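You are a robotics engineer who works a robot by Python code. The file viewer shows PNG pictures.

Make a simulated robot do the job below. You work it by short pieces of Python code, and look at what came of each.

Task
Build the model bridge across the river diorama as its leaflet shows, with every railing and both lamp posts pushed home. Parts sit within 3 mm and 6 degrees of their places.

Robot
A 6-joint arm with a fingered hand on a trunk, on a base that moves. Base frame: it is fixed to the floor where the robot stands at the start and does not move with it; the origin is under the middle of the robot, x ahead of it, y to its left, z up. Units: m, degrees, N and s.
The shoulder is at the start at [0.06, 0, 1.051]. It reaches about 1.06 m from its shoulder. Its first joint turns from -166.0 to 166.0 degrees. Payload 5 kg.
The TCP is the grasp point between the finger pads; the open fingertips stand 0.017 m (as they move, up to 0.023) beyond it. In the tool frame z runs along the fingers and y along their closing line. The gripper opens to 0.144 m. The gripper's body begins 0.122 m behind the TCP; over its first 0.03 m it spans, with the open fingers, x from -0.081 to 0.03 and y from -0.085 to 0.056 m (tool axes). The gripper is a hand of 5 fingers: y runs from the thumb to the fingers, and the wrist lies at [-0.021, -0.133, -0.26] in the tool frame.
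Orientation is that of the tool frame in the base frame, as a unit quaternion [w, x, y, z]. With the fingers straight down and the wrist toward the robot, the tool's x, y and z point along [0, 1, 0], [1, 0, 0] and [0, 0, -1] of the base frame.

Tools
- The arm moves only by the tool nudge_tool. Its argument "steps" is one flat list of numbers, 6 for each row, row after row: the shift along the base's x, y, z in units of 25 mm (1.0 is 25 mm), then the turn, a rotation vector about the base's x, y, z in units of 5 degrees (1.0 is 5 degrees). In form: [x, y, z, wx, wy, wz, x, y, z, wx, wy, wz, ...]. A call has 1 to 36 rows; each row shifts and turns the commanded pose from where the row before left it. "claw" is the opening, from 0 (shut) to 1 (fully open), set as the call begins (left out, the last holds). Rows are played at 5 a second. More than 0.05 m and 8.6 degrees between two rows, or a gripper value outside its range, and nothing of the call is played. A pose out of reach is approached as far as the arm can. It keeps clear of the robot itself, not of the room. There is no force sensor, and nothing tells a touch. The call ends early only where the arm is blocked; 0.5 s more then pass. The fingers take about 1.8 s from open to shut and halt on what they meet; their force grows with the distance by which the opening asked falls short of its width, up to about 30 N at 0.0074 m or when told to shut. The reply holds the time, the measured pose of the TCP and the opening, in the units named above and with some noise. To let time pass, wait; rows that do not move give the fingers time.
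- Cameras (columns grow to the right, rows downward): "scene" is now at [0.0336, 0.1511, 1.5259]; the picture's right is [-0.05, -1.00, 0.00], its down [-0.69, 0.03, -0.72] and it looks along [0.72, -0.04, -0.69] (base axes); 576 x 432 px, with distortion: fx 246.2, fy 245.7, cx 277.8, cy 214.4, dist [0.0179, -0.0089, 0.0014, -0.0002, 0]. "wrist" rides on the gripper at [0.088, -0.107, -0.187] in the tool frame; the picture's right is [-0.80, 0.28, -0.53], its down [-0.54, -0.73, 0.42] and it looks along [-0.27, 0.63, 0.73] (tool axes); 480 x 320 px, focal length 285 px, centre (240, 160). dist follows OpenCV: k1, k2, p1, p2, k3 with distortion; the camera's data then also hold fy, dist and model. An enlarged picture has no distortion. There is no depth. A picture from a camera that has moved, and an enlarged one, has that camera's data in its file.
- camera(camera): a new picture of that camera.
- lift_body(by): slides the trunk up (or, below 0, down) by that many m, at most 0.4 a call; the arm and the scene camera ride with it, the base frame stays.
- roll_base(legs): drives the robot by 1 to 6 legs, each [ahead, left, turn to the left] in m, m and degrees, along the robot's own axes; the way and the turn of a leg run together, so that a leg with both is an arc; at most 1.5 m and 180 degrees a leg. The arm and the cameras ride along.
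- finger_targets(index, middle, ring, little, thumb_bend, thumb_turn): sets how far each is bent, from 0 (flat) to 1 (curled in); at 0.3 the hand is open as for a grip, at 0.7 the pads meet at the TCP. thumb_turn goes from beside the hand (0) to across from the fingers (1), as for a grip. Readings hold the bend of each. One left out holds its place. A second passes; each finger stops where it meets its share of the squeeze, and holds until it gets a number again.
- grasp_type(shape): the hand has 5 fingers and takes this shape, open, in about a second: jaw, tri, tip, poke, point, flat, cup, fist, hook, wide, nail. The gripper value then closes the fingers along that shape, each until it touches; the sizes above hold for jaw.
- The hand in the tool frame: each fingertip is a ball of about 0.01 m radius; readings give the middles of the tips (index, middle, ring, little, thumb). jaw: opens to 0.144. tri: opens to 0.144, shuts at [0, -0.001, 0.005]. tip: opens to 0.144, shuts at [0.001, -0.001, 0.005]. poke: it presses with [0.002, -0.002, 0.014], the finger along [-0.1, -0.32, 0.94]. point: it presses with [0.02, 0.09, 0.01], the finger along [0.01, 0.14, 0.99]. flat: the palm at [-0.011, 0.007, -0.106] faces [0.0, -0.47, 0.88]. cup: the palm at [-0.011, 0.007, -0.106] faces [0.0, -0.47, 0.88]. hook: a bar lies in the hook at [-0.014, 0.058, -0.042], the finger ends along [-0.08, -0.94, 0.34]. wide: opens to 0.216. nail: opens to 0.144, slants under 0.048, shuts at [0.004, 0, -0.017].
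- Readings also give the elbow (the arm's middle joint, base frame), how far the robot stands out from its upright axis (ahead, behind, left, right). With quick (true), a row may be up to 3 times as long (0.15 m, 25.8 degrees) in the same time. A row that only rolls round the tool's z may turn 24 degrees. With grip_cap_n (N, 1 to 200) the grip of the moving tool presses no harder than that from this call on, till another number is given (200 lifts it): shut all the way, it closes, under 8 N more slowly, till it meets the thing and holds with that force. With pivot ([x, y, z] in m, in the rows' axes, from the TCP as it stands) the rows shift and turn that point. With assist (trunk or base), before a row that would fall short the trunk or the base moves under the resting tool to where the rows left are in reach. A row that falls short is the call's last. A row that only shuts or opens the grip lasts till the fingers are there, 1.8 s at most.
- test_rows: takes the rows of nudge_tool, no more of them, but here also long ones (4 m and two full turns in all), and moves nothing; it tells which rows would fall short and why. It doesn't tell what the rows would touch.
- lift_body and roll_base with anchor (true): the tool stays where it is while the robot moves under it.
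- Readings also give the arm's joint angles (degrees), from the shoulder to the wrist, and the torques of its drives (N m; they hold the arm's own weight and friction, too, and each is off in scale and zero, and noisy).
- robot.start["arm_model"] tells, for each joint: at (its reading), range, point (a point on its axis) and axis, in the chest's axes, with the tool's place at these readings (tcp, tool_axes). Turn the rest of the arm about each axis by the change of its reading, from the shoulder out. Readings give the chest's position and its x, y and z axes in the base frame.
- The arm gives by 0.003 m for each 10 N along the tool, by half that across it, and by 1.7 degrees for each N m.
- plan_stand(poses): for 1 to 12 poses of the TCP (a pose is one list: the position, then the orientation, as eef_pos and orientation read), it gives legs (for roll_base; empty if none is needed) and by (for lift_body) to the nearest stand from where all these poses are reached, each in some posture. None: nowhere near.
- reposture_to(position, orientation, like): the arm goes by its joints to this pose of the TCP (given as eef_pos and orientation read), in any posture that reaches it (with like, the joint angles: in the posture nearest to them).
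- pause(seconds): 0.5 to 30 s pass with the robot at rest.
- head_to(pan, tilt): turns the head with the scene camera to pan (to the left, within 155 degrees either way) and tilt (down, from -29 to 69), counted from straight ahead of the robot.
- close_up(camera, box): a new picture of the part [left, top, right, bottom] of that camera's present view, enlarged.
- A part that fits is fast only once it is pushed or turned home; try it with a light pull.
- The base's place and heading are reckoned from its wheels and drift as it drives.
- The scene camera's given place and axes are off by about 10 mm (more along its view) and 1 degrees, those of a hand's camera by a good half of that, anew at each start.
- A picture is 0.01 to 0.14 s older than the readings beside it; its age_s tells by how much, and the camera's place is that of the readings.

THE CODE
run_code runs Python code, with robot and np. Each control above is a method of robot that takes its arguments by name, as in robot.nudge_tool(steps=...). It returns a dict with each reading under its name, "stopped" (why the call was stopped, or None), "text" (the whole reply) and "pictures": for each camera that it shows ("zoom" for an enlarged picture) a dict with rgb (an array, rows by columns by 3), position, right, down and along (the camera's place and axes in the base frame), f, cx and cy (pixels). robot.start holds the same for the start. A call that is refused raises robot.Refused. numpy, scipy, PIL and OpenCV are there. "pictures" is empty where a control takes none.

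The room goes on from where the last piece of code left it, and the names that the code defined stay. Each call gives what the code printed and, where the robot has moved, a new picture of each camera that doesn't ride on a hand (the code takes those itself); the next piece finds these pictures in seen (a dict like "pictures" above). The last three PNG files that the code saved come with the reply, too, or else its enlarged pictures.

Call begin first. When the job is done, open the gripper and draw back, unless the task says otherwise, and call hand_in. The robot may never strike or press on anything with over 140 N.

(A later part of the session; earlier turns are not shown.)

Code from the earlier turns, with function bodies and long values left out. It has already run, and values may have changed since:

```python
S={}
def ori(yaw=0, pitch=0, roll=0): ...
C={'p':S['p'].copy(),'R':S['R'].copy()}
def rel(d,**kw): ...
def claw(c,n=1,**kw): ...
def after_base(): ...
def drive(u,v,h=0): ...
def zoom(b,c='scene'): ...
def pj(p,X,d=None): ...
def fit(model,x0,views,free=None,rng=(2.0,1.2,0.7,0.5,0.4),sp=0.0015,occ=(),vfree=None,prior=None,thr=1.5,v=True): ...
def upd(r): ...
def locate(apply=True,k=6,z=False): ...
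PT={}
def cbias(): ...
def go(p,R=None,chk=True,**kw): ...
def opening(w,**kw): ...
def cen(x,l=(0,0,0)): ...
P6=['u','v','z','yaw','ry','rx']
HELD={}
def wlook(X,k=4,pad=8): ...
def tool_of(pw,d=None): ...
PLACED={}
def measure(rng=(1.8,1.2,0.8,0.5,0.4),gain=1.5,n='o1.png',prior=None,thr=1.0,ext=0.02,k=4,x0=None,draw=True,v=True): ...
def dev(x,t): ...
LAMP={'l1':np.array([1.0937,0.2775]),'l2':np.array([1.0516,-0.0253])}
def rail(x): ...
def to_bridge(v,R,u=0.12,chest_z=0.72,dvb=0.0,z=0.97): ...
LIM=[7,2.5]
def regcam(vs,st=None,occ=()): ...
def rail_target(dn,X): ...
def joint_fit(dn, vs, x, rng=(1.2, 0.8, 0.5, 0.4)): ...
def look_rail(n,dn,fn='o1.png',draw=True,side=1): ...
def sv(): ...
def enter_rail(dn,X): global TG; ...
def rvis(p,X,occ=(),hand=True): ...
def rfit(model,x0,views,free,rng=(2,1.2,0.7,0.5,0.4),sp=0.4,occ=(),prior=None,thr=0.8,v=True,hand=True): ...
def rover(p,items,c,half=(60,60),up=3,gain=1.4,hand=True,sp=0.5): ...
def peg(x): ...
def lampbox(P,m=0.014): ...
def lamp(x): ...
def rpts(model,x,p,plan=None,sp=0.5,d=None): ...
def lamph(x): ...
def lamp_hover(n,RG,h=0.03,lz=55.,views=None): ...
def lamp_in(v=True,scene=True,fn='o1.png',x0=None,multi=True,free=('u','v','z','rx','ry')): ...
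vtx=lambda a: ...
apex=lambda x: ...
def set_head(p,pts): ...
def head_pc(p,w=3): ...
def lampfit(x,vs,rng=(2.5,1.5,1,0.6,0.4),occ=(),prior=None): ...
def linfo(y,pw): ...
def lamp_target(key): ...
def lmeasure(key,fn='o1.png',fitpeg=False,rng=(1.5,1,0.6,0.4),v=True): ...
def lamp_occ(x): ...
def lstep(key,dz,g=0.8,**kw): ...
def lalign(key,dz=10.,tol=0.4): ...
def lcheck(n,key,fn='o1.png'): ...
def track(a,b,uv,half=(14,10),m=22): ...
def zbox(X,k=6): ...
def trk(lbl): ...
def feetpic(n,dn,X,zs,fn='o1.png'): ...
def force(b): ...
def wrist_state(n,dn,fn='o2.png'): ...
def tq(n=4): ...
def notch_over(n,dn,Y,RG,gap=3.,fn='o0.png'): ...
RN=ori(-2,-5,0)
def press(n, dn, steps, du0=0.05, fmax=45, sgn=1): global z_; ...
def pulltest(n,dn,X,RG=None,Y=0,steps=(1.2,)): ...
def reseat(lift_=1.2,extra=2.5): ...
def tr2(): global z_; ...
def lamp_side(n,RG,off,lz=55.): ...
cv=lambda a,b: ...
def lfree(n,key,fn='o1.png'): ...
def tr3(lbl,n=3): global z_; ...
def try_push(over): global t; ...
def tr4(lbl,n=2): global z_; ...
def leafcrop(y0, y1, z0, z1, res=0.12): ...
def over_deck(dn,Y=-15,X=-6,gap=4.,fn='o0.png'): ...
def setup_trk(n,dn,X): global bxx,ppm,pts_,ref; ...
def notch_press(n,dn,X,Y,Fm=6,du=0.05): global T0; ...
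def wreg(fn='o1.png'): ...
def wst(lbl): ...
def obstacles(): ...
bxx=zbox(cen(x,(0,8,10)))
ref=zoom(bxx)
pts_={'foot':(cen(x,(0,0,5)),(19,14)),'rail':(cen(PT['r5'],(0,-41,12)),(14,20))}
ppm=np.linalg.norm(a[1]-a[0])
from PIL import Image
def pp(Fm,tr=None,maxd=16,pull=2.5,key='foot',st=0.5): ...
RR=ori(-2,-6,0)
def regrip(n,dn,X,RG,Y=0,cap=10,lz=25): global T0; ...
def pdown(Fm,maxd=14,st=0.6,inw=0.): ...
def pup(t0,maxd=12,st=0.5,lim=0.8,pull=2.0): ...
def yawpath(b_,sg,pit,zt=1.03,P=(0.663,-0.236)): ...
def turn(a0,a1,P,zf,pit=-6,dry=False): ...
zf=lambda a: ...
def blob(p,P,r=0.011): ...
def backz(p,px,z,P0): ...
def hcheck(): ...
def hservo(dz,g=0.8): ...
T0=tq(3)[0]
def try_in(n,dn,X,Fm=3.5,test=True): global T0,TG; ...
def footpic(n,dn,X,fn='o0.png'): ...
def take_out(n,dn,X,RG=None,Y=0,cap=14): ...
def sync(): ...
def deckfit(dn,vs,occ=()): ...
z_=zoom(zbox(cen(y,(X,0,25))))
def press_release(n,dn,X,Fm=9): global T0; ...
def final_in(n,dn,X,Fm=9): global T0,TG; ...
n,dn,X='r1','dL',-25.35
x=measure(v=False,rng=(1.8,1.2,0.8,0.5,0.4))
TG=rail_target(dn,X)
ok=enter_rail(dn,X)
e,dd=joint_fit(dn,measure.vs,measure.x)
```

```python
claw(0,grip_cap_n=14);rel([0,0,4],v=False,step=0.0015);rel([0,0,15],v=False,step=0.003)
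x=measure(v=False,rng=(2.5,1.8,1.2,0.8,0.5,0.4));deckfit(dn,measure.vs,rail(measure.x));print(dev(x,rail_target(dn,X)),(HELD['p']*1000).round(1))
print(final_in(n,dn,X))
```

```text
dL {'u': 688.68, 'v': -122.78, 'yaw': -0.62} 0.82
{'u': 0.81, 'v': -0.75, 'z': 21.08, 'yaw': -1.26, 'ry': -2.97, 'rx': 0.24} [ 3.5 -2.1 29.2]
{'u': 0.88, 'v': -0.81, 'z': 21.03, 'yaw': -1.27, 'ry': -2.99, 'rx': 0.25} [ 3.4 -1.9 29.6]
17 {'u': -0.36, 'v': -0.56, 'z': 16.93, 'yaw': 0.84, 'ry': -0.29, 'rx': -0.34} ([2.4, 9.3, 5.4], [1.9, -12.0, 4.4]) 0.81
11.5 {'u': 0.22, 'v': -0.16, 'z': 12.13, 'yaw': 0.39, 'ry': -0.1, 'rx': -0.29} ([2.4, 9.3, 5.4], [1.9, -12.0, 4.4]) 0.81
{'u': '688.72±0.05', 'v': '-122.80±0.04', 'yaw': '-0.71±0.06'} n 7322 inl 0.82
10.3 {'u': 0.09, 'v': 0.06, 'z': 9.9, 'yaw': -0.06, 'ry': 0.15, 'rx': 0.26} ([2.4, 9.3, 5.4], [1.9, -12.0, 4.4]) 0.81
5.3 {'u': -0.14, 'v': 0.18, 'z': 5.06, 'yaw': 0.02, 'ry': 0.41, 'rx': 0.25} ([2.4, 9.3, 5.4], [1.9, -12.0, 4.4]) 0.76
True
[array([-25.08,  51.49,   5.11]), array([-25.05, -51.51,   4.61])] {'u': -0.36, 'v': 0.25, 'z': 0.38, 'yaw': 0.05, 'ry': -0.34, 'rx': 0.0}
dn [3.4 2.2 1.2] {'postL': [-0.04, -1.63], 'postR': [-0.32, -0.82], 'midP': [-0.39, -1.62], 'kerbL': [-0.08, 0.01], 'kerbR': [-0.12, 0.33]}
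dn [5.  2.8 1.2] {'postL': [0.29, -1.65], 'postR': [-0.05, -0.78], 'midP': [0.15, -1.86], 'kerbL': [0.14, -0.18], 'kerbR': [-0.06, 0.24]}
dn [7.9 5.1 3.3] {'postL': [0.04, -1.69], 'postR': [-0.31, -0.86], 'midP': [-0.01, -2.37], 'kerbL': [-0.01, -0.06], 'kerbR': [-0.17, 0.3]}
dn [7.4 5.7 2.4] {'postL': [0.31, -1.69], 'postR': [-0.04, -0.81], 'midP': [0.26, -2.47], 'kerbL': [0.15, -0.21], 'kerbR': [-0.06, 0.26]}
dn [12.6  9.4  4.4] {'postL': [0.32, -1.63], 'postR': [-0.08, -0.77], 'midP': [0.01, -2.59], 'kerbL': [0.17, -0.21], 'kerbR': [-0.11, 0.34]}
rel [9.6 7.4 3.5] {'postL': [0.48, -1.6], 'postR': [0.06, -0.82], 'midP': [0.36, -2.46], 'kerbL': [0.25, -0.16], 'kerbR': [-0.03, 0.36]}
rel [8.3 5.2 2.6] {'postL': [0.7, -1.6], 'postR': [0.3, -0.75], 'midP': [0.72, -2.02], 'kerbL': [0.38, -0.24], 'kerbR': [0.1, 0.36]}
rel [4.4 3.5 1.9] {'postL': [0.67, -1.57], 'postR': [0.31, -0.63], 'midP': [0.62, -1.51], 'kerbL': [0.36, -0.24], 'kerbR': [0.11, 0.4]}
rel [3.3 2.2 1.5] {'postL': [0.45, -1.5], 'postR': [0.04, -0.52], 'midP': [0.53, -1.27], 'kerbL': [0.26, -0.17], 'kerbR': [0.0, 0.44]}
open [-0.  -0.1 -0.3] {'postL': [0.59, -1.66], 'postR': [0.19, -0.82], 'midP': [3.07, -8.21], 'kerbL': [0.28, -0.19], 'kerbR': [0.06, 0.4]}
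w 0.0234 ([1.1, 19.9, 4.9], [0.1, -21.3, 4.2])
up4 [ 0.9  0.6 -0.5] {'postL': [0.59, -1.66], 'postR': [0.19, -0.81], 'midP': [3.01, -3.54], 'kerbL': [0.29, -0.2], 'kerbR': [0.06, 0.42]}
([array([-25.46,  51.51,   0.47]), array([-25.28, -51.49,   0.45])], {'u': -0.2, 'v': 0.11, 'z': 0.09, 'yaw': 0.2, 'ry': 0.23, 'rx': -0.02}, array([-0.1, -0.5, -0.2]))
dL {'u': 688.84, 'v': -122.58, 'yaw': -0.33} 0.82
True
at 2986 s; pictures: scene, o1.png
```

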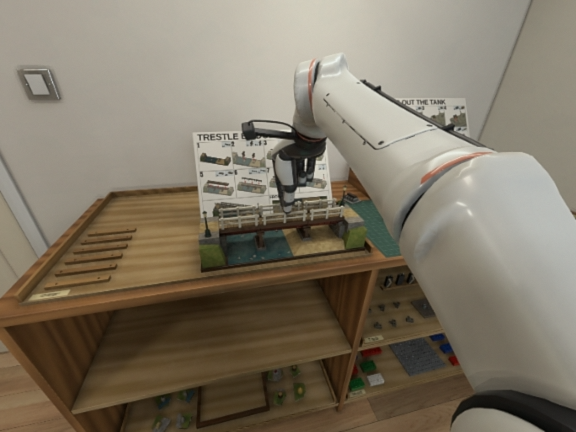

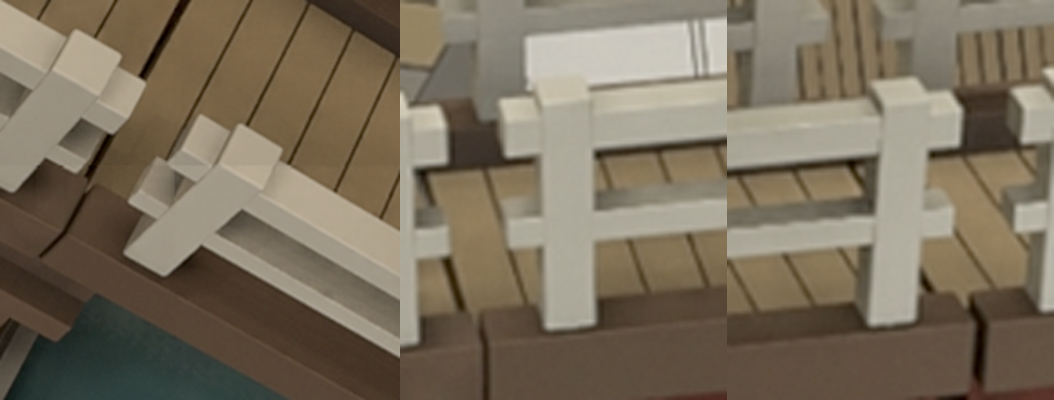

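```python
rel([0,0,22],step=0.008,v=False);to_bridge(-0.009,RR,z=0.99,u=0.09)
n,dn,X='r3','dB',-25.35
if take_out(n,dn,X): deckfit(dn,measure.vs,rail(measure.x))
```

```text
base [ 0.0905 -0.0102  0.0002] None tcp [ 0.6906 -0.0087  0.9988]
{'u': '688.89±0.20', 'v': '-123.55±0.07', 'yaw': '-0.00±0.07'} n 578 inl 0.69
hover r3 {'u': -0.14, 'v': 0.64, 'z': 0.0, 'yaw': 0.28, 'ry': 0.0, 'rx': 0.0} 0.95
open [ 0.6 -0.2 -0.2] {'postL': [-0.02, 0.05], 'postR': [-0.03, 0.14], 'midP': [0.25, -0.05], 'kerbL': [-0.04, -0.09], 'kerbR': [-0.03, 0.01]}
w 0.0047 ([2.7, 11.2, 5.9], [1.4, -11.6, 4.1])
shut [ 0.9  0.5 -0.4] {'postL': [-0.91, 2.16], 'postR': [-0.76, 1.9], 'midP': [-1.68, 5.48], 'kerbL': [-0.4, 1.11], 'kerbR': [-0.34, 1.18]}
up [-0.   0.4 -0.4] {'postL': [-0.8, 2.81], 'postR': [-0.68, 3.52], 'midP': [-1.96, 6.84], 'kerbL': [-0.41, 1.13], 'kerbR': [-0.32, 1.63]}
up [ 0.5  0.  -0.4] {'postL': [-1.08, 6.89], 'postR': [-0.66, 6.14], 'midP': [-1.92, 10.58], 'kerbL': [-0.83, 2.44], 'kerbR': [-0.34, 1.95]}
deck follows / resists
at 3006 s; pictures: scene, o0.png
```

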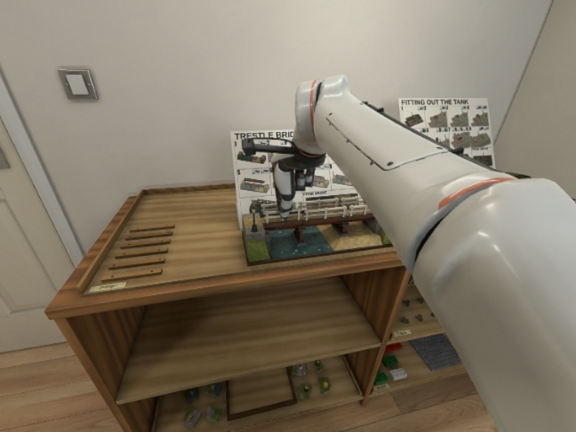

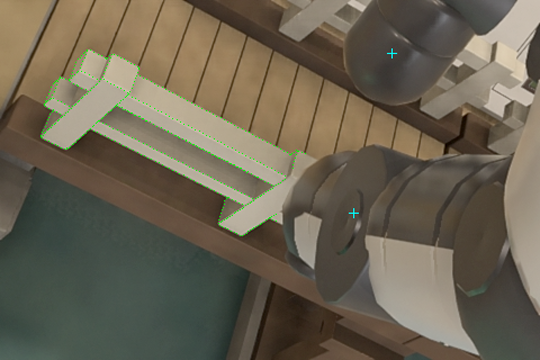

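```python
del PLACED[n]
x=measure(x0=dict(PT[n],z=894.8+6,u=PT[n]['u']+1),rng=(2.5,1.8,1.2,0.8,0.5,0.4));print(dev(x,rail_target(dn,X)));print(joint_fit(dn,measure.vs,x,rng=(2,1.2,0.8,0.5,0.4)))
Image.fromarray(np.hstack([ref['rgb'],z_['rgb']])).save('o0.png')
```

```text
{'u': '663.40±0.16', 'v': '-8.43±0.07', 'z': '901.47±0.13', 'yaw': '0.21±0.17', 'ry': '1.58±0.26', 'rx': '-0.24±0.12'} n 6512 inl 0.69
  cam corr [[0.0, -0.8, -0.9], [0.8, -0.5, -0.3]] q 0.66 inhand [ 2.1 -3.2 26.4] tool vis-cmd [-0.4 -0.2 -0.9]
{'u': 0.0, 'v': 1.03, 'z': 7.17, 'yaw': -0.08, 'ry': 1.58, 'rx': -0.24}
([array([-25.51,  41.34,   4.45]), array([-24.66, -40.65,   4.31])], {'u': -1.74, 'v': 0.42, 'z': 1.79, 'yaw': -0.62, 'ry': 2.88, 'rx': -0.35})
at 3006 s; pictures: o1.png, o0.png
```

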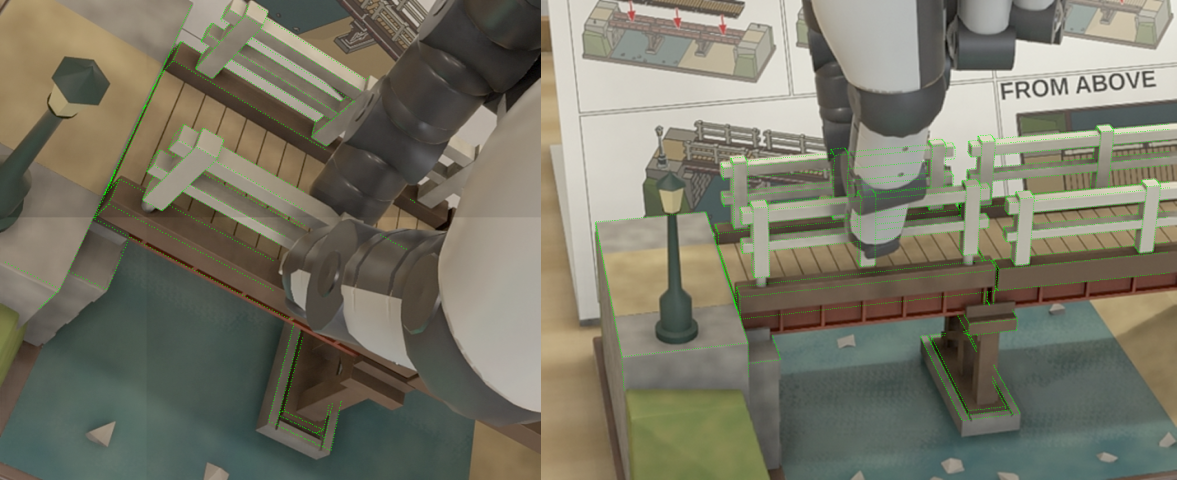

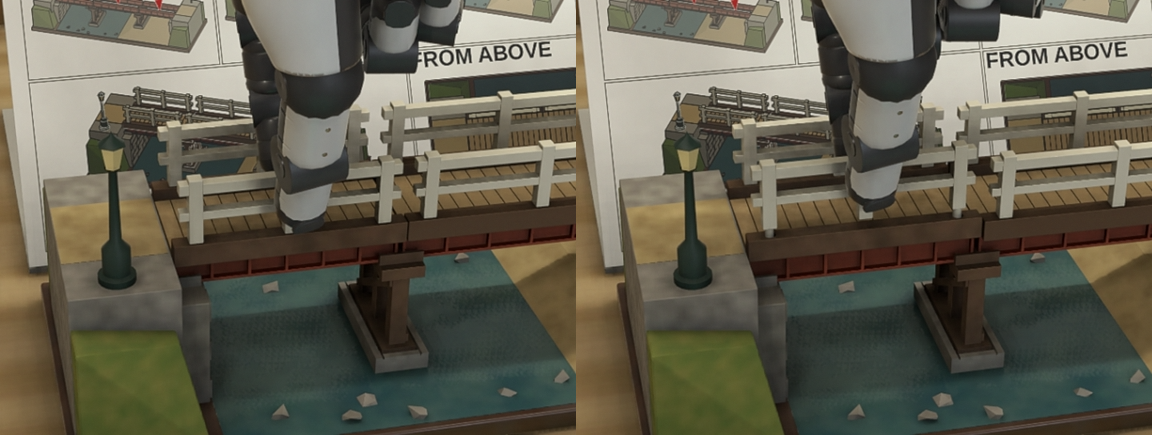

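```python
rel([-0.8,-0.8,0],v=False,step=0.0005);F,t=tr4('ease')
if max(t['kerbL'][1],t['kerbR'][1])>1.0: rel([-0.8,-0.3,0],v=False,step=0.0005);F,t=tr4('ease')
x=measure(v=False,rng=(1.8,1.2,0.8,0.5,0.4));print(dev(x,rail_target(dn,X)));print(joint_fit(dn,measure.vs,x,rng=(2,1.2,0.8,0.5,0.4)))
```

```text
ease [ 0.5  0.9 -1.1] {'postL': [-0.78, 7.24], 'postR': [-0.31, 5.79], 'midP': [-1.24, 10.53], 'kerbL': [-0.38, 1.03], 'kerbR': [-0.29, 0.11]}
ease [0.4 0.9 0.5] {'postL': [-0.31, 7.03], 'postR': [0.03, 4.81], 'midP': [-0.71, 9.84], 'kerbL': [-0.09, -0.1], 'kerbR': [-0.24, -0.01]}
{'u': -0.07, 'v': 0.43, 'z': 6.57, 'yaw': 0.05, 'ry': 0.45, 'rx': 1.19}
([array([-25.38,  40.98,   7.19]), array([-24.8 , -41.  ,   5.15])], {'u': -0.32, 'v': 0.27, 'z': 0.46, 'yaw': -0.34, 'ry': 0.02, 'rx': -0.21})
at 3009 s; pictures: scene, o1.png
```

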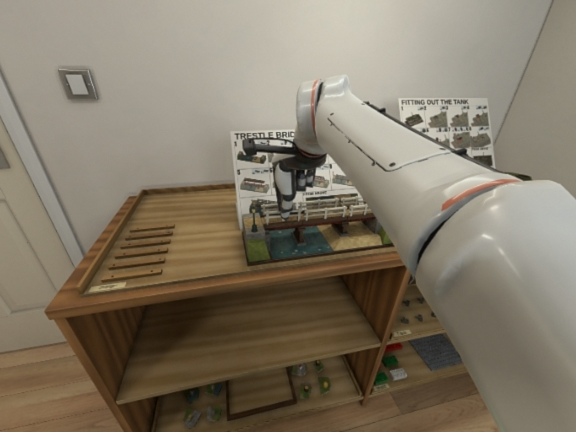

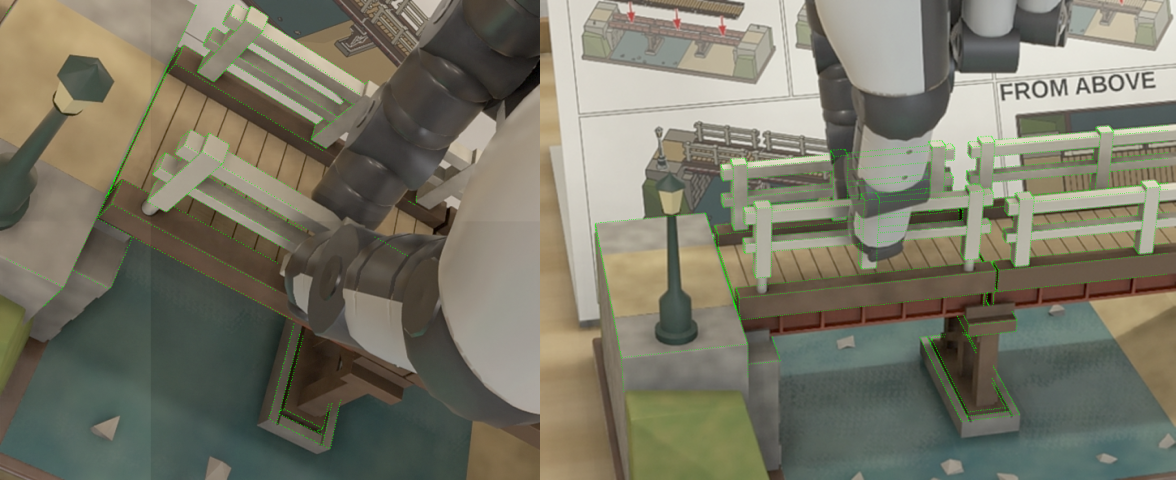

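```python
rel([0,0,2.5],v=False,step=0.001);F,t=tr4('up')
if max(t['kerbL'][1],t['kerbR'][1])<1.3:
    rel([0,0,2.5],v=False,step=0.001);rel([0,0,10],v=False,step=0.003)
    x=measure(v=False,rng=(2.5,1.8,1.2,0.8,0.5,0.4));deckfit(dn,measure.vs,rail(measure.x));print(dev(x,rail_target(dn,X)),(HELD['p']*1000).round(1))
    print(final_in(n,dn,X))
```

```text
up [ 0.5  0.2 -0.2] {'postL': [0.02, 8.4], 'postR': [0.41, 7.97], 'midP': [0.94, 12.43], 'kerbL': [-0.09, -0.08], 'kerbR': [-0.23, -0.08]}
dB {'u': 689.1, 'v': -9.11, 'yaw': 0.1} 0.83
{'u': -1.05, 'v': -0.57, 'z': 22.01, 'yaw': 0.79, 'ry': 0.73, 'rx': 0.45} [ 2.1 -2.3 27.7]
{'u': -0.61, 'v': -0.6, 'z': 21.91, 'yaw': 0.69, 'ry': 0.78, 'rx': 0.4} [ 2.1 -2.2 27.9]
17 {'u': 0.75, 'v': 0.29, 'z': 17.18, 'yaw': 0.23, 'ry': 0.29, 'rx': 0.27} ([3.2, 11.5, 5.1], [1.4, -11.3, 3.7]) 0.81
11.5 {'u': -0.14, 'v': 0.54, 'z': 11.29, 'yaw': -0.22, 'ry': -0.11, 'rx': 0.22} ([3.2, 11.5, 5.1], [1.4, -11.3, 3.7]) 0.82
{'u': '689.20±0.06', 'v': '-8.95±0.05', 'yaw': '0.14±0.09'} n 5054 inl 0.84
5.3 {'u': -0.57, 'v': 0.35, 'z': 5.16, 'yaw': -0.12, 'ry': -0.08, 'rx': -0.14} ([3.2, 11.5, 5.1], [1.4, -11.3, 3.7]) 0.83
True
[array([-25.94,  41.27,   5.03]), array([-25.99, -40.73,   5.12])] {'u': 0.02, 'v': 0.03, 'z': 0.05, 'yaw': -0.09, 'ry': 0.14, 'rx': -0.07}
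dn [3.5 3.  2.8] {'postL': [0.12, -1.36], 'postR': [0.22, -0.98], 'midP': [0.09, -1.58], 'kerbL': [-0.08, -0.16], 'kerbR': [-0.07, 0.05]}
dn [5.4 2.7 2.8] {'postL': [0.41, -1.33], 'postR': [0.42, -1.11], 'midP': [0.77, -1.82], 'kerbL': [0.01, 0.03], 'kerbR': [0.01, 0.02]}
dn [7.2 4.7 4.3] {'postL': [0.13, -1.39], 'postR': [0.21, -1.11], 'midP': [0.28, -2.0], 'kerbL': [-0.08, -0.18], 'kerbR': [-0.1, 0.06]}
dn [9.4 7.1 6.2] {'postL': [0.1, -1.42], 'postR': [0.12, -1.12], 'midP': [0.34, -2.29], 'kerbL': [0.01, -0.26], 'kerbR': [-0.15, 0.06]}
dn [12.9  9.   6.9] {'postL': [0.1, -1.38], 'postR': [0.09, -1.0], 'midP': [0.23, -2.44], 'kerbL': [0.02, -0.25], 'kerbR': [-0.19, 0.09]}
rel [10.1  8.1  5.9] {'postL': [0.4, -1.41], 'postR': [0.35, -1.08], 'midP': [0.61, -2.34], 'kerbL': [-0.03, -0.08], 'kerbR': [-0.05, 0.01]}
rel [7.5 4.5 5. ] {'postL': [0.13, -1.41], 'postR': [0.19, -1.07], 'midP': [0.1, -2.1], 'kerbL': [-0.08, -0.17], 'kerbR': [-0.12, 0.06]}
rel [4.1 3.3 3.2] {'postL': [0.44, -1.36], 'postR': [0.44, -1.07], 'midP': [0.67, -2.0], 'kerbL': [0.02, 0.05], 'kerbR': [0.02, 0.01]}
rel [3.2 1.3 1.7] {'postL': [0.72, -1.26], 'postR': [0.59, -0.99], 'midP': [0.74, -1.6], 'kerbL': [0.03, 0.1], 'kerbR': [0.06, 0.06]}
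open [-0.2 -0.3  0.9] {'postL': [1.05, -1.37], 'postR': [0.96, -1.0], 'midP': [4.67, -10.19], 'kerbL': [0.05, 0.02], 'kerbR': [0.28, 0.2]}
w 0.0227 ([0.9, 20.4, 4.9], [-0.3, -21.5, 4.0])
up4 [-0.1 -1.2  0.7] {'postL': [1.06, -1.37], 'postR': [0.96, -1.01], 'midP': [5.09, -6.44], 'kerbL': [0.04, -0.01], 'kerbR': [0.26, 0.19]}
([array([-25.37,  40.5 ,   0.54]), array([-25.39, -41.5 ,   0.42])], {'u': 0.09, 'v': -0.35, 'z': -0.25, 'yaw': -0.36, 'ry': 0.35, 'rx': -0.15}, array([-0.6,  0.3, -0.1]))
dB {'u': 689.19, 'v': -9.59, 'yaw': -0.04} 0.81
True
at 3039 s; pictures: scene, o1.png
```

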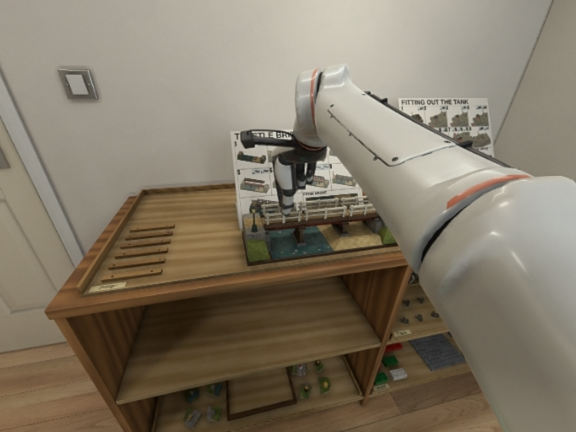

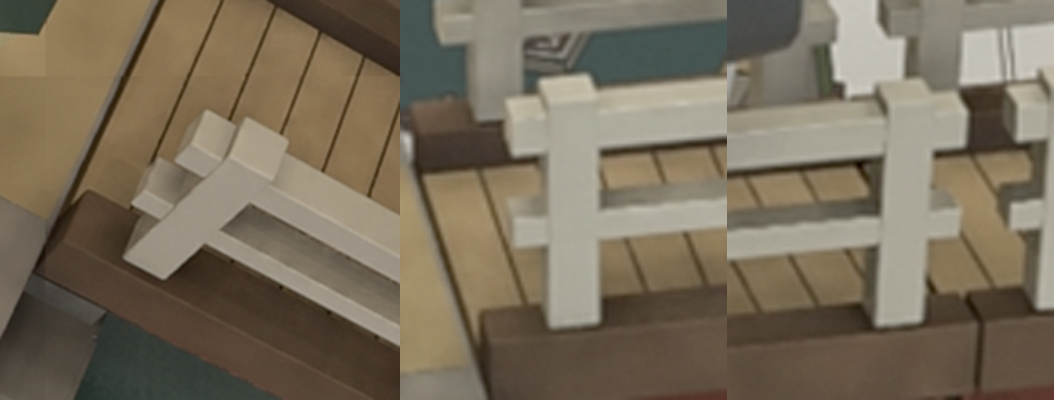

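```python
rel([0,0,25],step=0.008,v=False);RG=ori(-30,-4,5)
opening(0.022)
go([0.68,-0.009,1.02],RR,v=False);drive(0.09,0.06);upd(robot.head_to(pan=-13,tilt=28));go([0.66,0.06,1.02],RG,astep=3);print(locate()['v'])
print({k:round(v,1) for k,v in PT['l1'].items() if k in P6});del LAMP['l1']
keepl=dict(PT['l1']);q=lamp_hover('l1',RG,h=0.03)
```

```text
base [0.0885 0.0605 0.0377] None tcp [0.6798 0.0606 1.0199]
at [0.6589 0.062  1.0198] err [ 1.1 -2.   0.2] [-0.3  0.   0.2] w 0.0191 q [-6.0, -7.3, 0.0, 75.3, -46.6, 90.3, 9.7]
{'u': '688.47±0.23', 'v': '-122.27±0.07', 'yaw': '-0.05±0.09'} n 574 inl 0.64
-122.2732111400463
{'u': 648.2, 'v': 67.5, 'z': 889.1, 'yaw': -29.0, 'rx': 0.2, 'ry': -0.0}
hover {'u': -0.95, 'v': 0.59, 'z': 0.0, 'yaw': -1.77, 'ry': 0.0, 'rx': 0.0} 0.88 ([0.8, 21.1, 5.8], [-0.1, -22.6, 4.4])
at 3049 s; pictures: scene, o0.png
```

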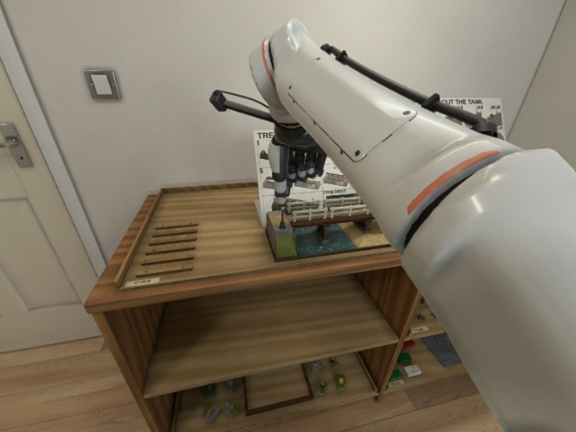

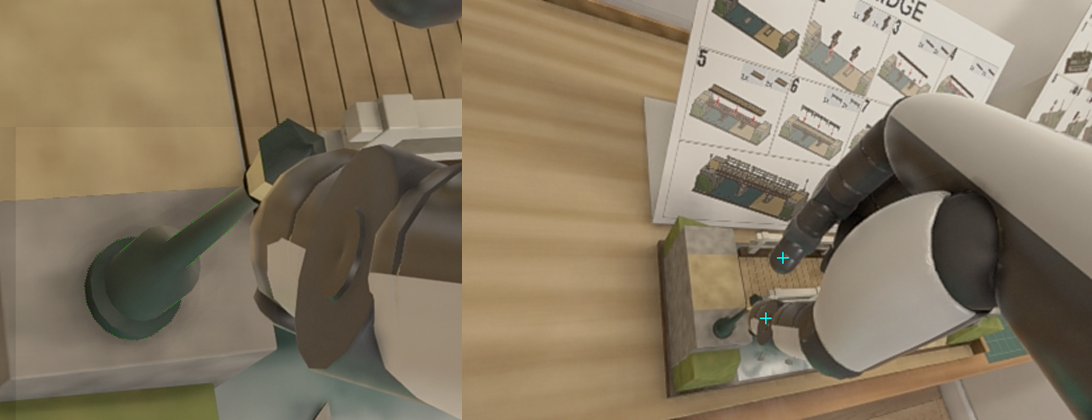

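```python
LM=np.array([0.001,-0.0003,0.0044])
def lamp_grip(n,key,railn,Yr):
    global bxx,ref,pts_,ppm,T0
    x=PT[n];G=cen(x,(0,0,55))
    go(G-RG@LM+[0,0,0.014],RG,step=0.005,v=False);go(G-RG@LM,RG,step=0.003,v=False)
    for i in range(3):
        pw=wlook(lampbox(cen(x,(0,0,0)),0.018),6);y=rfit(lamph,x,[pw],['u','v'],rng=(2,1.2,0.7,0.5),v=False);p_,R_=tool_of(pw);l=R_.T@(cen(y,(0,0,55))-p_);print('lantern in tool',(l*1000).round(1),round(rfit.q,2))
        if np.abs(l-LM).max()<0.0006 or i==2 or rfit.q<0.6: break
        rel(R_@(l-LM)*1000,v=False,step=0.001)
    bxx=zbox(cen(x,(0,8,10)));ref=zoom(bxx);regcam([ref]);pts_={'foot':(cen(x,(0,0,5)),(19,14)),'rail':(cen(PT[railn],(0,Yr,12)),(14,20))}
    a=pj(ref,np.array([cen(x,(0,0,5)),cen(x,(0,0,5))+[0,0.001,0]]));ppm=np.linalg.norm(a[1]-a[0])
    T0=tq(4)[0];tr3('open');r=claw(0,grip_cap_n=10);print(r['grip_width']);return tr3('shut')
F,t=lamp_grip('l1','L','r3',41);tot=0
for i in range(9):
    if t['foot'][1]>0.9 or F[1]<-12: break
    rel([0,0,0.7],v=False);tot+=0.7;F,t=tr3(f'+{tot:.1f}')
Image.fromarray(np.hstack([ref['rgb'],z_['rgb']])).save('o1.png')
```

```text
lantern in tool [0.7 0.1 4.3] 0.77
open [ 0.3  0.2 -0.8] {'foot': [-0.0, 0.04], 'rail': [0.02, -0.02]}
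0.002
shut [ 0.2 -0.5 -0.4] {'foot': [-0.32, 2.34], 'rail': [0.06, 0.13]}
at 3059 s; pictures: scene, o1.png
```

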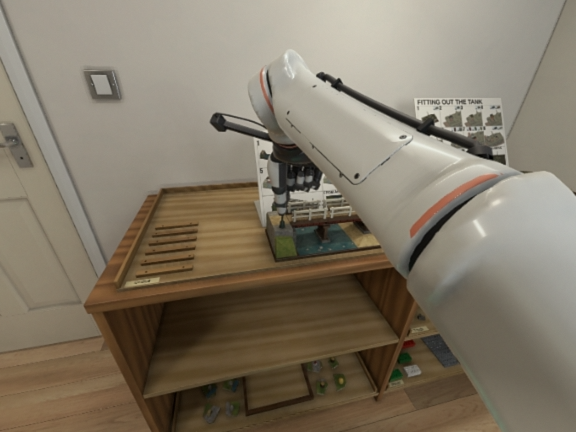

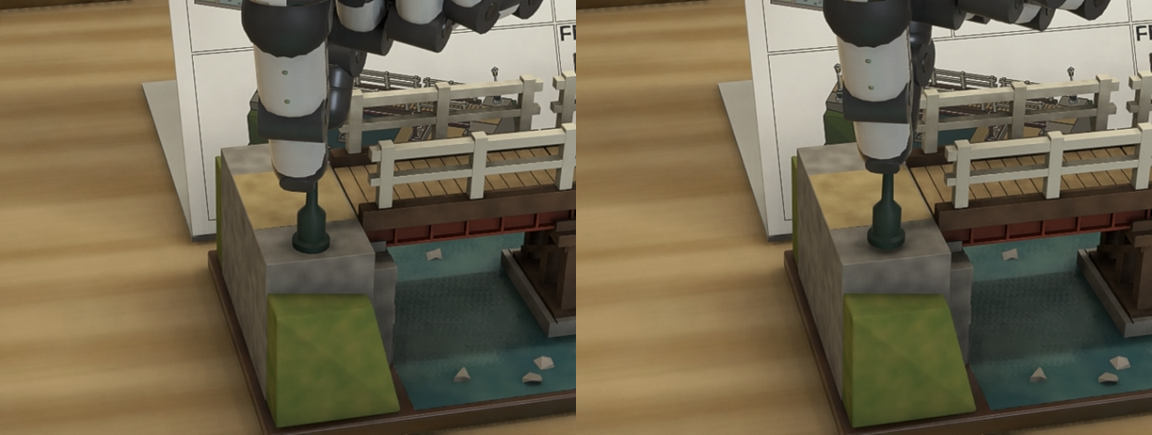

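```python
def lamp_redo(h0):
    rel([0,0,13.5-h0],v=False,step=0.002);z1=zoom(bxx);robot.pause(seconds=0.8)
    for i in range(5):
        rel([0,0,-2],v=False,step=0.001);t_=tq(2)[0];d=t_-T0;F=np.round((d[1]/0.55,d[3]/0.46,d[5]/0.155),1);print(i,F)
        if (F[0]+F[1])/2>1.5: break
    z2=zoom(bxx);Image.fromarray(np.hstack([z1['rgb'],z2['rgb']])).save('o1.png');return tr3('back'),i
(F,t),i=lamp_redo(t['foot'][1])
if i==4 and 2<t['foot'][1]<5: rel([0,0,-(t['foot'][1]-1.2)],v=False,step=0.001);pp(3.2,pull=2.0)
```

```text
0 [ 0.1  0.8 -0.7]
1 [ 0.3  0.7 -1. ]
2 [0.9 0.2 0. ]
3 [-0.1  0.5 -0.3]
4 [ 0.7  0.7 -0.5]
back [ 0.3  0.3 -0.7] {'foot': [-0.35, 3.81], 'rail': [0.05, 0.13]}
dn -0.5 [-1.7 -1.7 -3.3] {'foot': [-0.32, 0.14], 'rail': [0.01, -0.04]}
dn -1.0 [-2.1 -2.8 -4.5] {'foot': [-0.34, 0.15], 'rail': [-0.01, -0.03]}
dn -1.5 [ 1.3  0.1 -2.3] {'foot': [-0.22, 0.14], 'rail': [0.04, -0.05]}
dn -2.0 [ 1.7  0.2 -1.3] {'foot': [-0.34, 0.16], 'rail': [-0.03, -0.04]}
dn -2.5 [ 2.4  0.7 -1.3] {'foot': [-0.35, 0.17], 'rail': [-0.04, -0.03]}
dn -3.0 [4.2 2.5 0.3] {'foot': [-0.42, 0.16], 'rail': [-0.1, -0.04]}
dn -3.5 [5.2 3.1 1.6] {'foot': [-0.35, 0.17], 'rail': [-0.06, -0.03]}
dn -4.0 [6.  4.1 3.5] {'foot': [-0.41, 0.16], 'rail': [-0.1, -0.04]}
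up -3.5 [5.4 3.3 1.9] {'foot': [-0.44, 0.17], 'rail': [-0.12, -0.02]}
up -3.0 [4.4 2.3 1.7] {'foot': [-0.44, 0.18], 'rail': [-0.11, -0.02]}
up -2.5 [3.2 2.4 0.1] {'foot': [-0.47, 0.2], 'rail': [-0.14, 0.01]}
up -2.0 [3.3 1.2 0.4] {'foot': [-0.48, 0.2], 'rail': [-0.15, 0.01]}
up -1.5 [-0.3 -0.5 -2.7] {'foot': [-0.33, 0.24], 'rail': [-0.03, 0.03]}
up -1.0 [-0.6 -1.5 -2.7] {'foot': [-0.32, 0.25], 'rail': [-0.03, 0.03]}
up -0.5 [-0.7 -1.3 -3.7] {'foot': [-0.41, 0.27], 'rail': [-0.1, 0.04]}
up 0.0 [-5.2 -4.2 -5.9] {'foot': [-0.29, 0.3], 'rail': [0.01, 0.07]}
at 3102 s; pictures: scene, o1.png
```

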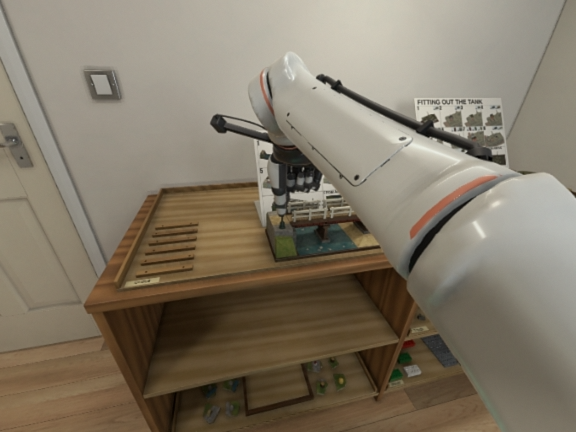

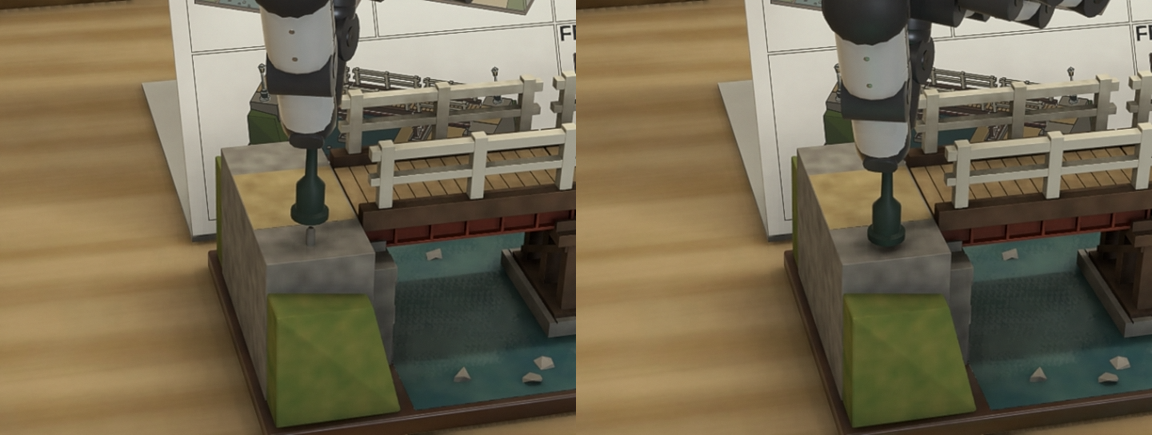

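```python
rel([0,0,-1.3],v=False);F,t=tr3('relax')
for i in range(3):
    if (F[0]+F[1])/2>-0.3: break
    rel([0,0,-0.5],v=False);F,t=tr3('relax')
r=opening(0.024);tr3('open');print(r['grip_width'])
rel([0,0,12],v=False,step=0.003);tr3('up');rel([0,0,22],v=False,step=0.005)
PT['l1']=keepl;y=lcheck('l1','L');LAMP['l1']=np.array([0.6482,0.0674]);print(RN)
```

```text
relax [-1.7 -2.1 -3.5] {'foot': [-0.28, 0.28], 'rail': [-0.01, 0.06]}
relax [ 1.8 -0.3 -1.6] {'foot': [-0.42, 0.26], 'rail': [-0.11, 0.04]}
open [ 0.1  0.5 -0.2] {'foot': [-0.37, 0.26], 'rail': [-0.08, 0.07]}
0.0239
up [-0.1  0.4 -0.4] {'foot': [-0.36, 0.26], 'rail': [-0.09, 0.08]}
{'u': 0.2, 'v': -0.02, 'z': 0.32, 'yaw': -1.36, 'ry': 0.0, 'rx': 0.16} 0.89
[[ 0.0349  0.9956  0.0871]
 [ 0.9994 -0.0348 -0.003 ]
 [ 0.      0.0872 -0.9962]]
at 3113 s; pictures: scene, o1.png
```

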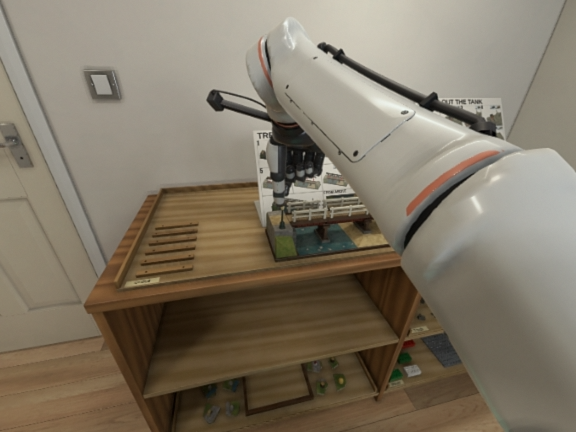

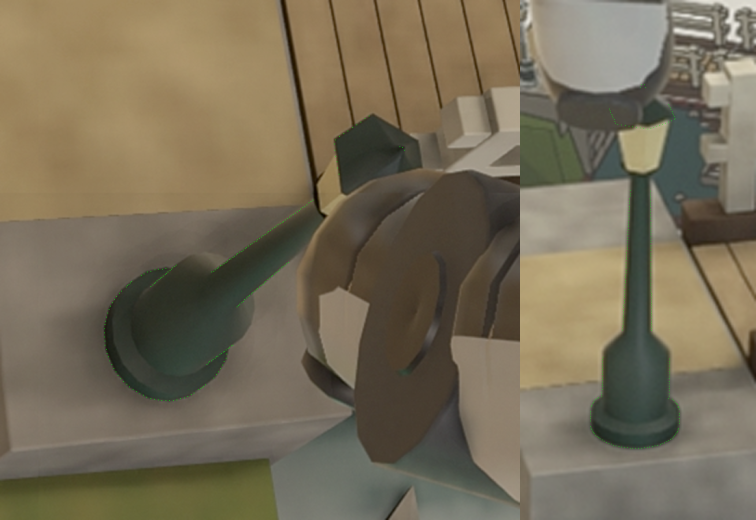

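```python
rel([0,0,20],step=0.008,v=False);opening(0.014);go([0.68,0.06,1.02],RR,v=False,astep=3);to_bridge(-0.122,RR,z=0.99,u=0.09)
n,dn,X='r1','dL',-25.35
def drop_in(n,dn,X):
    global TG,T0
    x=measure(v=False,rng=(1.8,1.2,0.8,0.5,0.4));TG=rail_target(dn,X);print(dev(x,TG),(HELD['p']*1000).round(1))
    ok=enter_rail(dn,X);e,dd=joint_fit(dn,measure.vs,measure.x);print(ok,e,dd)
    if not ok: return False
    setup_trk(n,dn,X);T0=tq(2)[0];r=opening(0.02);tr4('open',1)
    PT[n]=dict(PT[n],**dict(rail_target(dn,X),z=894.8))
    rel([0,0,6],step=0.003,v=False);rel([0,0,12],step=0.006,v=False)
    print(look_rail(n,dn));PLACED[n]=(rail,PT[n]);deckfit(dn,look_rail.vs);return True
if take_out(n,dn,X):
    deckfit(dn,measure.vs,rail(measure.x));drop_in(n,dn,X)
```

```text
base [ 0.0911 -0.125  -0.037 ] None tcp [ 0.6908 -0.1268  0.9998]
{'u': '689.09±0.15', 'v': '-123.52±0.06', 'yaw': '0.04±0.05'} n 583 inl 0.86
hover r1 {'u': -1.24, 'v': 0.93, 'z': 0.0, 'yaw': 0.08, 'ry': 0.0, 'rx': 0.0} 0.88
open [-0.5 -0.5  0.3] {'postL': [0.01, 0.15], 'postR': [-0.0, 0.12], 'midP': [-0.1, -0.06], 'kerbL': [-0.01, 0.02], 'kerbR': [0.0, 0.03]}
w 0.0052 ([2.7, 10.2, 4.5], [-0.3, -10.5, 3.1])
shut [-0.8 -0.6 -0.5] {'postL': [-0.29, 1.33], 'postR': [-0.52, 2.02], 'midP': [-2.09, 5.81], 'kerbL': [0.0, 0.64], 'kerbR': [-0.21, 0.88]}
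up [-0.3 -0.2 -0.7] {'postL': [-0.19, 4.02], 'postR': [-0.34, 2.49], 'midP': [-1.28, 7.34], 'kerbL': [-0.01, 1.24], 'kerbR': [-0.21, 1.53]}
up [ 0.4 -0.9 -0.3] {'postL': [-0.42, 6.04], 'postR': [-0.36, 5.63], 'midP': [-1.76, 10.2], 'kerbL': [-0.09, 1.9], 'kerbR': [-0.33, 2.12]}
deck follows / resists
at 3136 s; pictures: scene, o0.png
```

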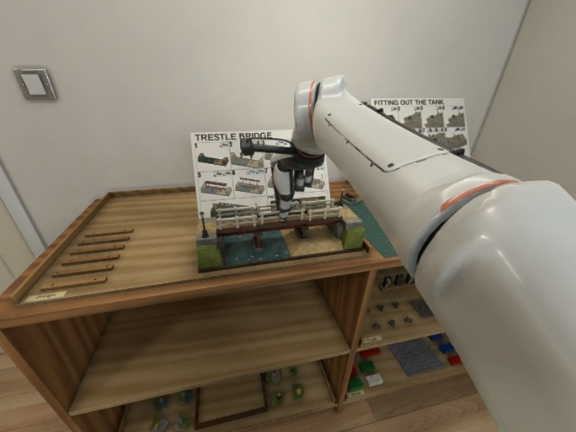

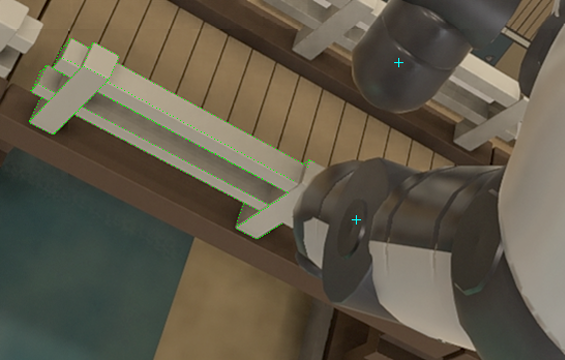

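```python
def unbind_out(n,dn,X):
    for i in range(3):
        F,t=tr4('ease')
        if max(t['kerbL'][1],t['kerbR'][1])<1.0: break
        rel([-0.8,0,0],v=False,step=0.0005)
    rel([0,0,2.5],v=False,step=0.001);F,t=tr4('up')
    if max(t['kerbL'][1],t['kerbR'][1])>1.3: return False
    rel([0,0,2.5],v=False,step=0.001);rel([0,0,10],v=False,step=0.003);PLACED.pop(n,None)
    x=measure(x0=dict(PT[n],z=894.8+20.8),rng=(2.5,1.8,1.2,0.8,0.5,0.4));deckfit(dn,measure.vs,rail(measure.x));print(dev(x,rail_target(dn,X)),(HELD['p']*1000).round(1));return HELD['p'][2]<0.031
if unbind_out(n,dn,X): drop_in(n,dn,X)
```

```text
ease [ 0.1  0.2 -0.2] {'postL': [-0.42, 6.05], 'postR': [-0.41, 5.61], 'midP': [-1.75, 10.2], 'kerbL': [-0.09, 1.91], 'kerbR': [-0.34, 2.11]}
ease [-0.3 -0.8  0. ] {'postL': [0.11, 5.93], 'postR': [0.32, 6.81], 'midP': [-1.08, 10.89], 'kerbL': [-0.03, 0.12], 'kerbR': [-0.22, 0.43]}
up [-0.3  0.3  0.2] {'postL': [-0.09, 7.98], 'postR': [0.29, 8.43], 'midP': [0.81, 13.0], 'kerbL': [-0.04, 0.06], 'kerbR': [-0.2, 0.51]}
{'u': '662.33±0.14', 'v': '-122.15±0.06', 'z': '914.83±0.10', 'yaw': '-0.61±0.14', 'ry': '-0.02±0.25', 'rx': '-0.21±0.10'} n 8770 inl 0.75
  cam corr [[-0.1, 0.2, 0.1], [0.7, 0.2, -0.3]] q 0.72 inhand [ 0.2 -2.4 29.6] tool vis-cmd [-1.4 -0.8 -0.4]
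dL {'u': 689.31, 'v': -122.19, 'yaw': 0.14} 0.82
{'u': -1.62, 'v': 0.09, 'z': 20.53, 'yaw': -0.74, 'ry': -0.02, 'rx': -0.21} [ 0.2 -2.4 29.6]
{'u': -1.21, 'v': 0.23, 'z': 20.35, 'yaw': -0.6, 'ry': -0.08, 'rx': -0.21} [ 0.2 -2.5 29.4]
17 {'u': -0.36, 'v': -0.53, 'z': 16.95, 'yaw': -0.5, 'ry': -0.06, 'rx': -0.13} ([2.1, 9.4, 5.5], [1.1, -10.9, 4.0]) 0.82
11.5 {'u': 0.76, 'v': 0.15, 'z': 12.48, 'yaw': -0.01, 'ry': -0.12, 'rx': -0.17} ([2.1, 9.4, 5.5], [1.1, -10.9, 4.0]) 0.81
{'u': '689.38±0.05', 'v': '-122.21±0.05', 'yaw': '0.13±0.07'} n 7240 inl 0.82
10.3 {'u': -0.11, 'v': -0.16, 'z': 9.4, 'yaw': 0.17, 'ry': -0.25, 'rx': -0.16} ([2.1, 9.4, 5.5], [0.6, -12.4, 3.4]) 0.81
5.3 {'u': 0.17, 'v': -0.29, 'z': 8.51, 'yaw': 1.79, 'ry': 0.28, 'rx': -0.09} ([2.1, 9.4, 5.5], [0.5, -10.8, 4.5]) 0.79
caught
10.3 {'u': 0.46, 'v': -0.52, 'z': 9.04, 'yaw': 1.02, 'ry': -0.4, 'rx': -0.44} ([2.1, 9.4, 5.5], [0.5, -10.8, 4.5]) 0.8
10.3 {'u': 0.22, 'v': -0.2, 'z': 10.63, 'yaw': 0.15, 'ry': -0.37, 'rx': -0.16} ([2.1, 9.4, 5.5], [0.5, -10.8, 4.5]) 0.8
5.3 {'u': -0.62, 'v': -0.12, 'z': 5.5, 'yaw': -0.03, 'ry': 0.04, 'rx': 0.07} ([2.1, 9.4, 5.5], [0.5, -10.8, 4.5]) 0.79
True [array([-25.64,  51.43,   5.37]), array([-25.73, -51.57,   5.09])] {'u': -0.32, 'v': -0.03, 'z': 0.37, 'yaw': 0.04, 'ry': -0.08, 'rx': -0.07}
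open [ 0.5  0.2 -0. ] {'postL': [0.05, -4.56], 'postR': [-0.17, -3.65], 'midP': [0.35, -5.73], 'kerbL': [-0.01, -0.01], 'kerbR': [0.02, -0.04]}
([array([-25.67,  51.35,   0.43]), array([-25.69, -51.65,   0.4 ])], {'u': -0.2, 'v': -0.02, 'z': 0.14, 'yaw': 0.02, 'ry': -0.07, 'rx': -0.1}, array([-0.4, -1.3, -0.6]))
dL {'u': 689.05, 'v': -122.26, 'yaw': 0.28} 0.82
at 3153 s; pictures: scene, o1.png
```

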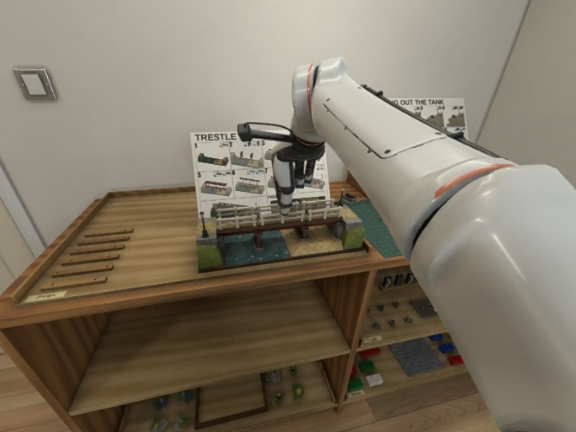

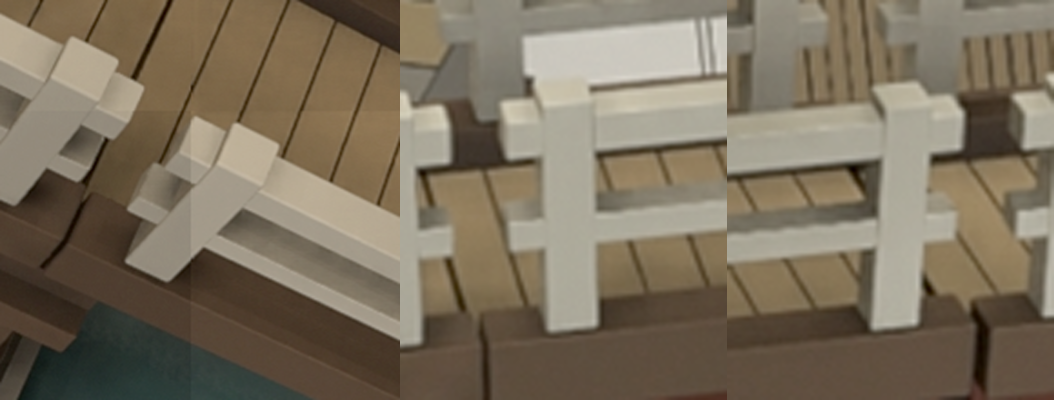

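```python
claw(0,grip_cap_n=10)
notch_press(n,dn,X,0,Fm=3.2)
print(look_rail(n,dn,draw=False))
opening(0.014)
regrip(n,dn,X,RR,cap=3,lz=26.5)
zs=[z_]
for i in range(2):
    rel([-0.3,0,0.8],v=False);F,t=tr4('up');zs.append(z_)
feetpic(n,dn,X,[ref]+zs)
```

```text
notch err [-1.6 -0.1 -8.7] 0.82
notch err [0.1 0.4 0.1] 0.82
press [3.2 1.8 1. ] {'postL': [0.31, 0.67], 'postR': [0.16, 0.59], 'midP': [0.11, 1.09], 'kerbL': [0.07, -0.05], 'kerbR': [0.01, 0.11]}
press [6.  2.9 2.9] {'postL': [0.3, 0.55], 'postR': [0.19, 0.48], 'midP': [0.16, 0.88], 'kerbL': [0.05, -0.05], 'kerbR': [0.0, 0.11]}
press [8.9 4.1 4.5] {'postL': [0.3, 0.53], 'postR': [0.17, 0.46], 'midP': [0.12, 0.9], 'kerbL': [0.07, -0.12], 'kerbR': [-0.02, 0.08]}
off [ 0.5 -1.2 -0.3] {'postL': [0.43, 0.36], 'postR': [0.33, 0.24], 'midP': [0.4, 0.28], 'kerbL': [0.11, -0.09], 'kerbR': [0.05, 0.08]}
([array([-25.5 ,  51.1 ,   0.45]), array([-25.48, -51.9 ,   0.48])], {'u': -0.05, 'v': -0.09, 'z': -0.09, 'yaw': -0.18, 'ry': 0.43, 'rx': -0.08}, array([-0.4, -1. , -1.1]))
hover r1 {'u': -0.44, 'v': -0.25, 'z': 0.0, 'yaw': -0.09, 'ry': 0.0, 'rx': 0.0} 0.91
open [ 0.  -0.  -0.3] {'postL': [0.0, 0.13], 'postR': [-0.01, 0.1], 'midP': [-0.05, -0.08], 'kerbL': [-0.01, 0.02], 'kerbR': [0.0, 0.09]}
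w 0.0 ([2.1, 11.2, 5.7], [0.3, -11.9, 3.5])
shut [1.8 0.5 0.9] {'postL': [-0.08, 0.54], 'postR': [-0.15, 0.61], 'midP': [-1.42, 4.24], 'kerbL': [0.0, 0.05], 'kerbR': [-0.04, 0.15]}
up [-0.2 -1.  -0.5] {'postL': [0.48, 0.23], 'postR': [0.19, 0.5], 'midP': [-0.76, 4.36], 'kerbL': [0.22, -0.13], 'kerbR': [0.1, 0.18]}
up [ 0.3 -0.9 -0.1] {'postL': [0.47, 0.25], 'postR': [0.18, 0.52], 'midP': [-0.82, 4.33], 'kerbL': [0.23, -0.13], 'kerbR': [0.1, 0.17]}
at 3199 s; pictures: scene, o0.png, o1.png
```

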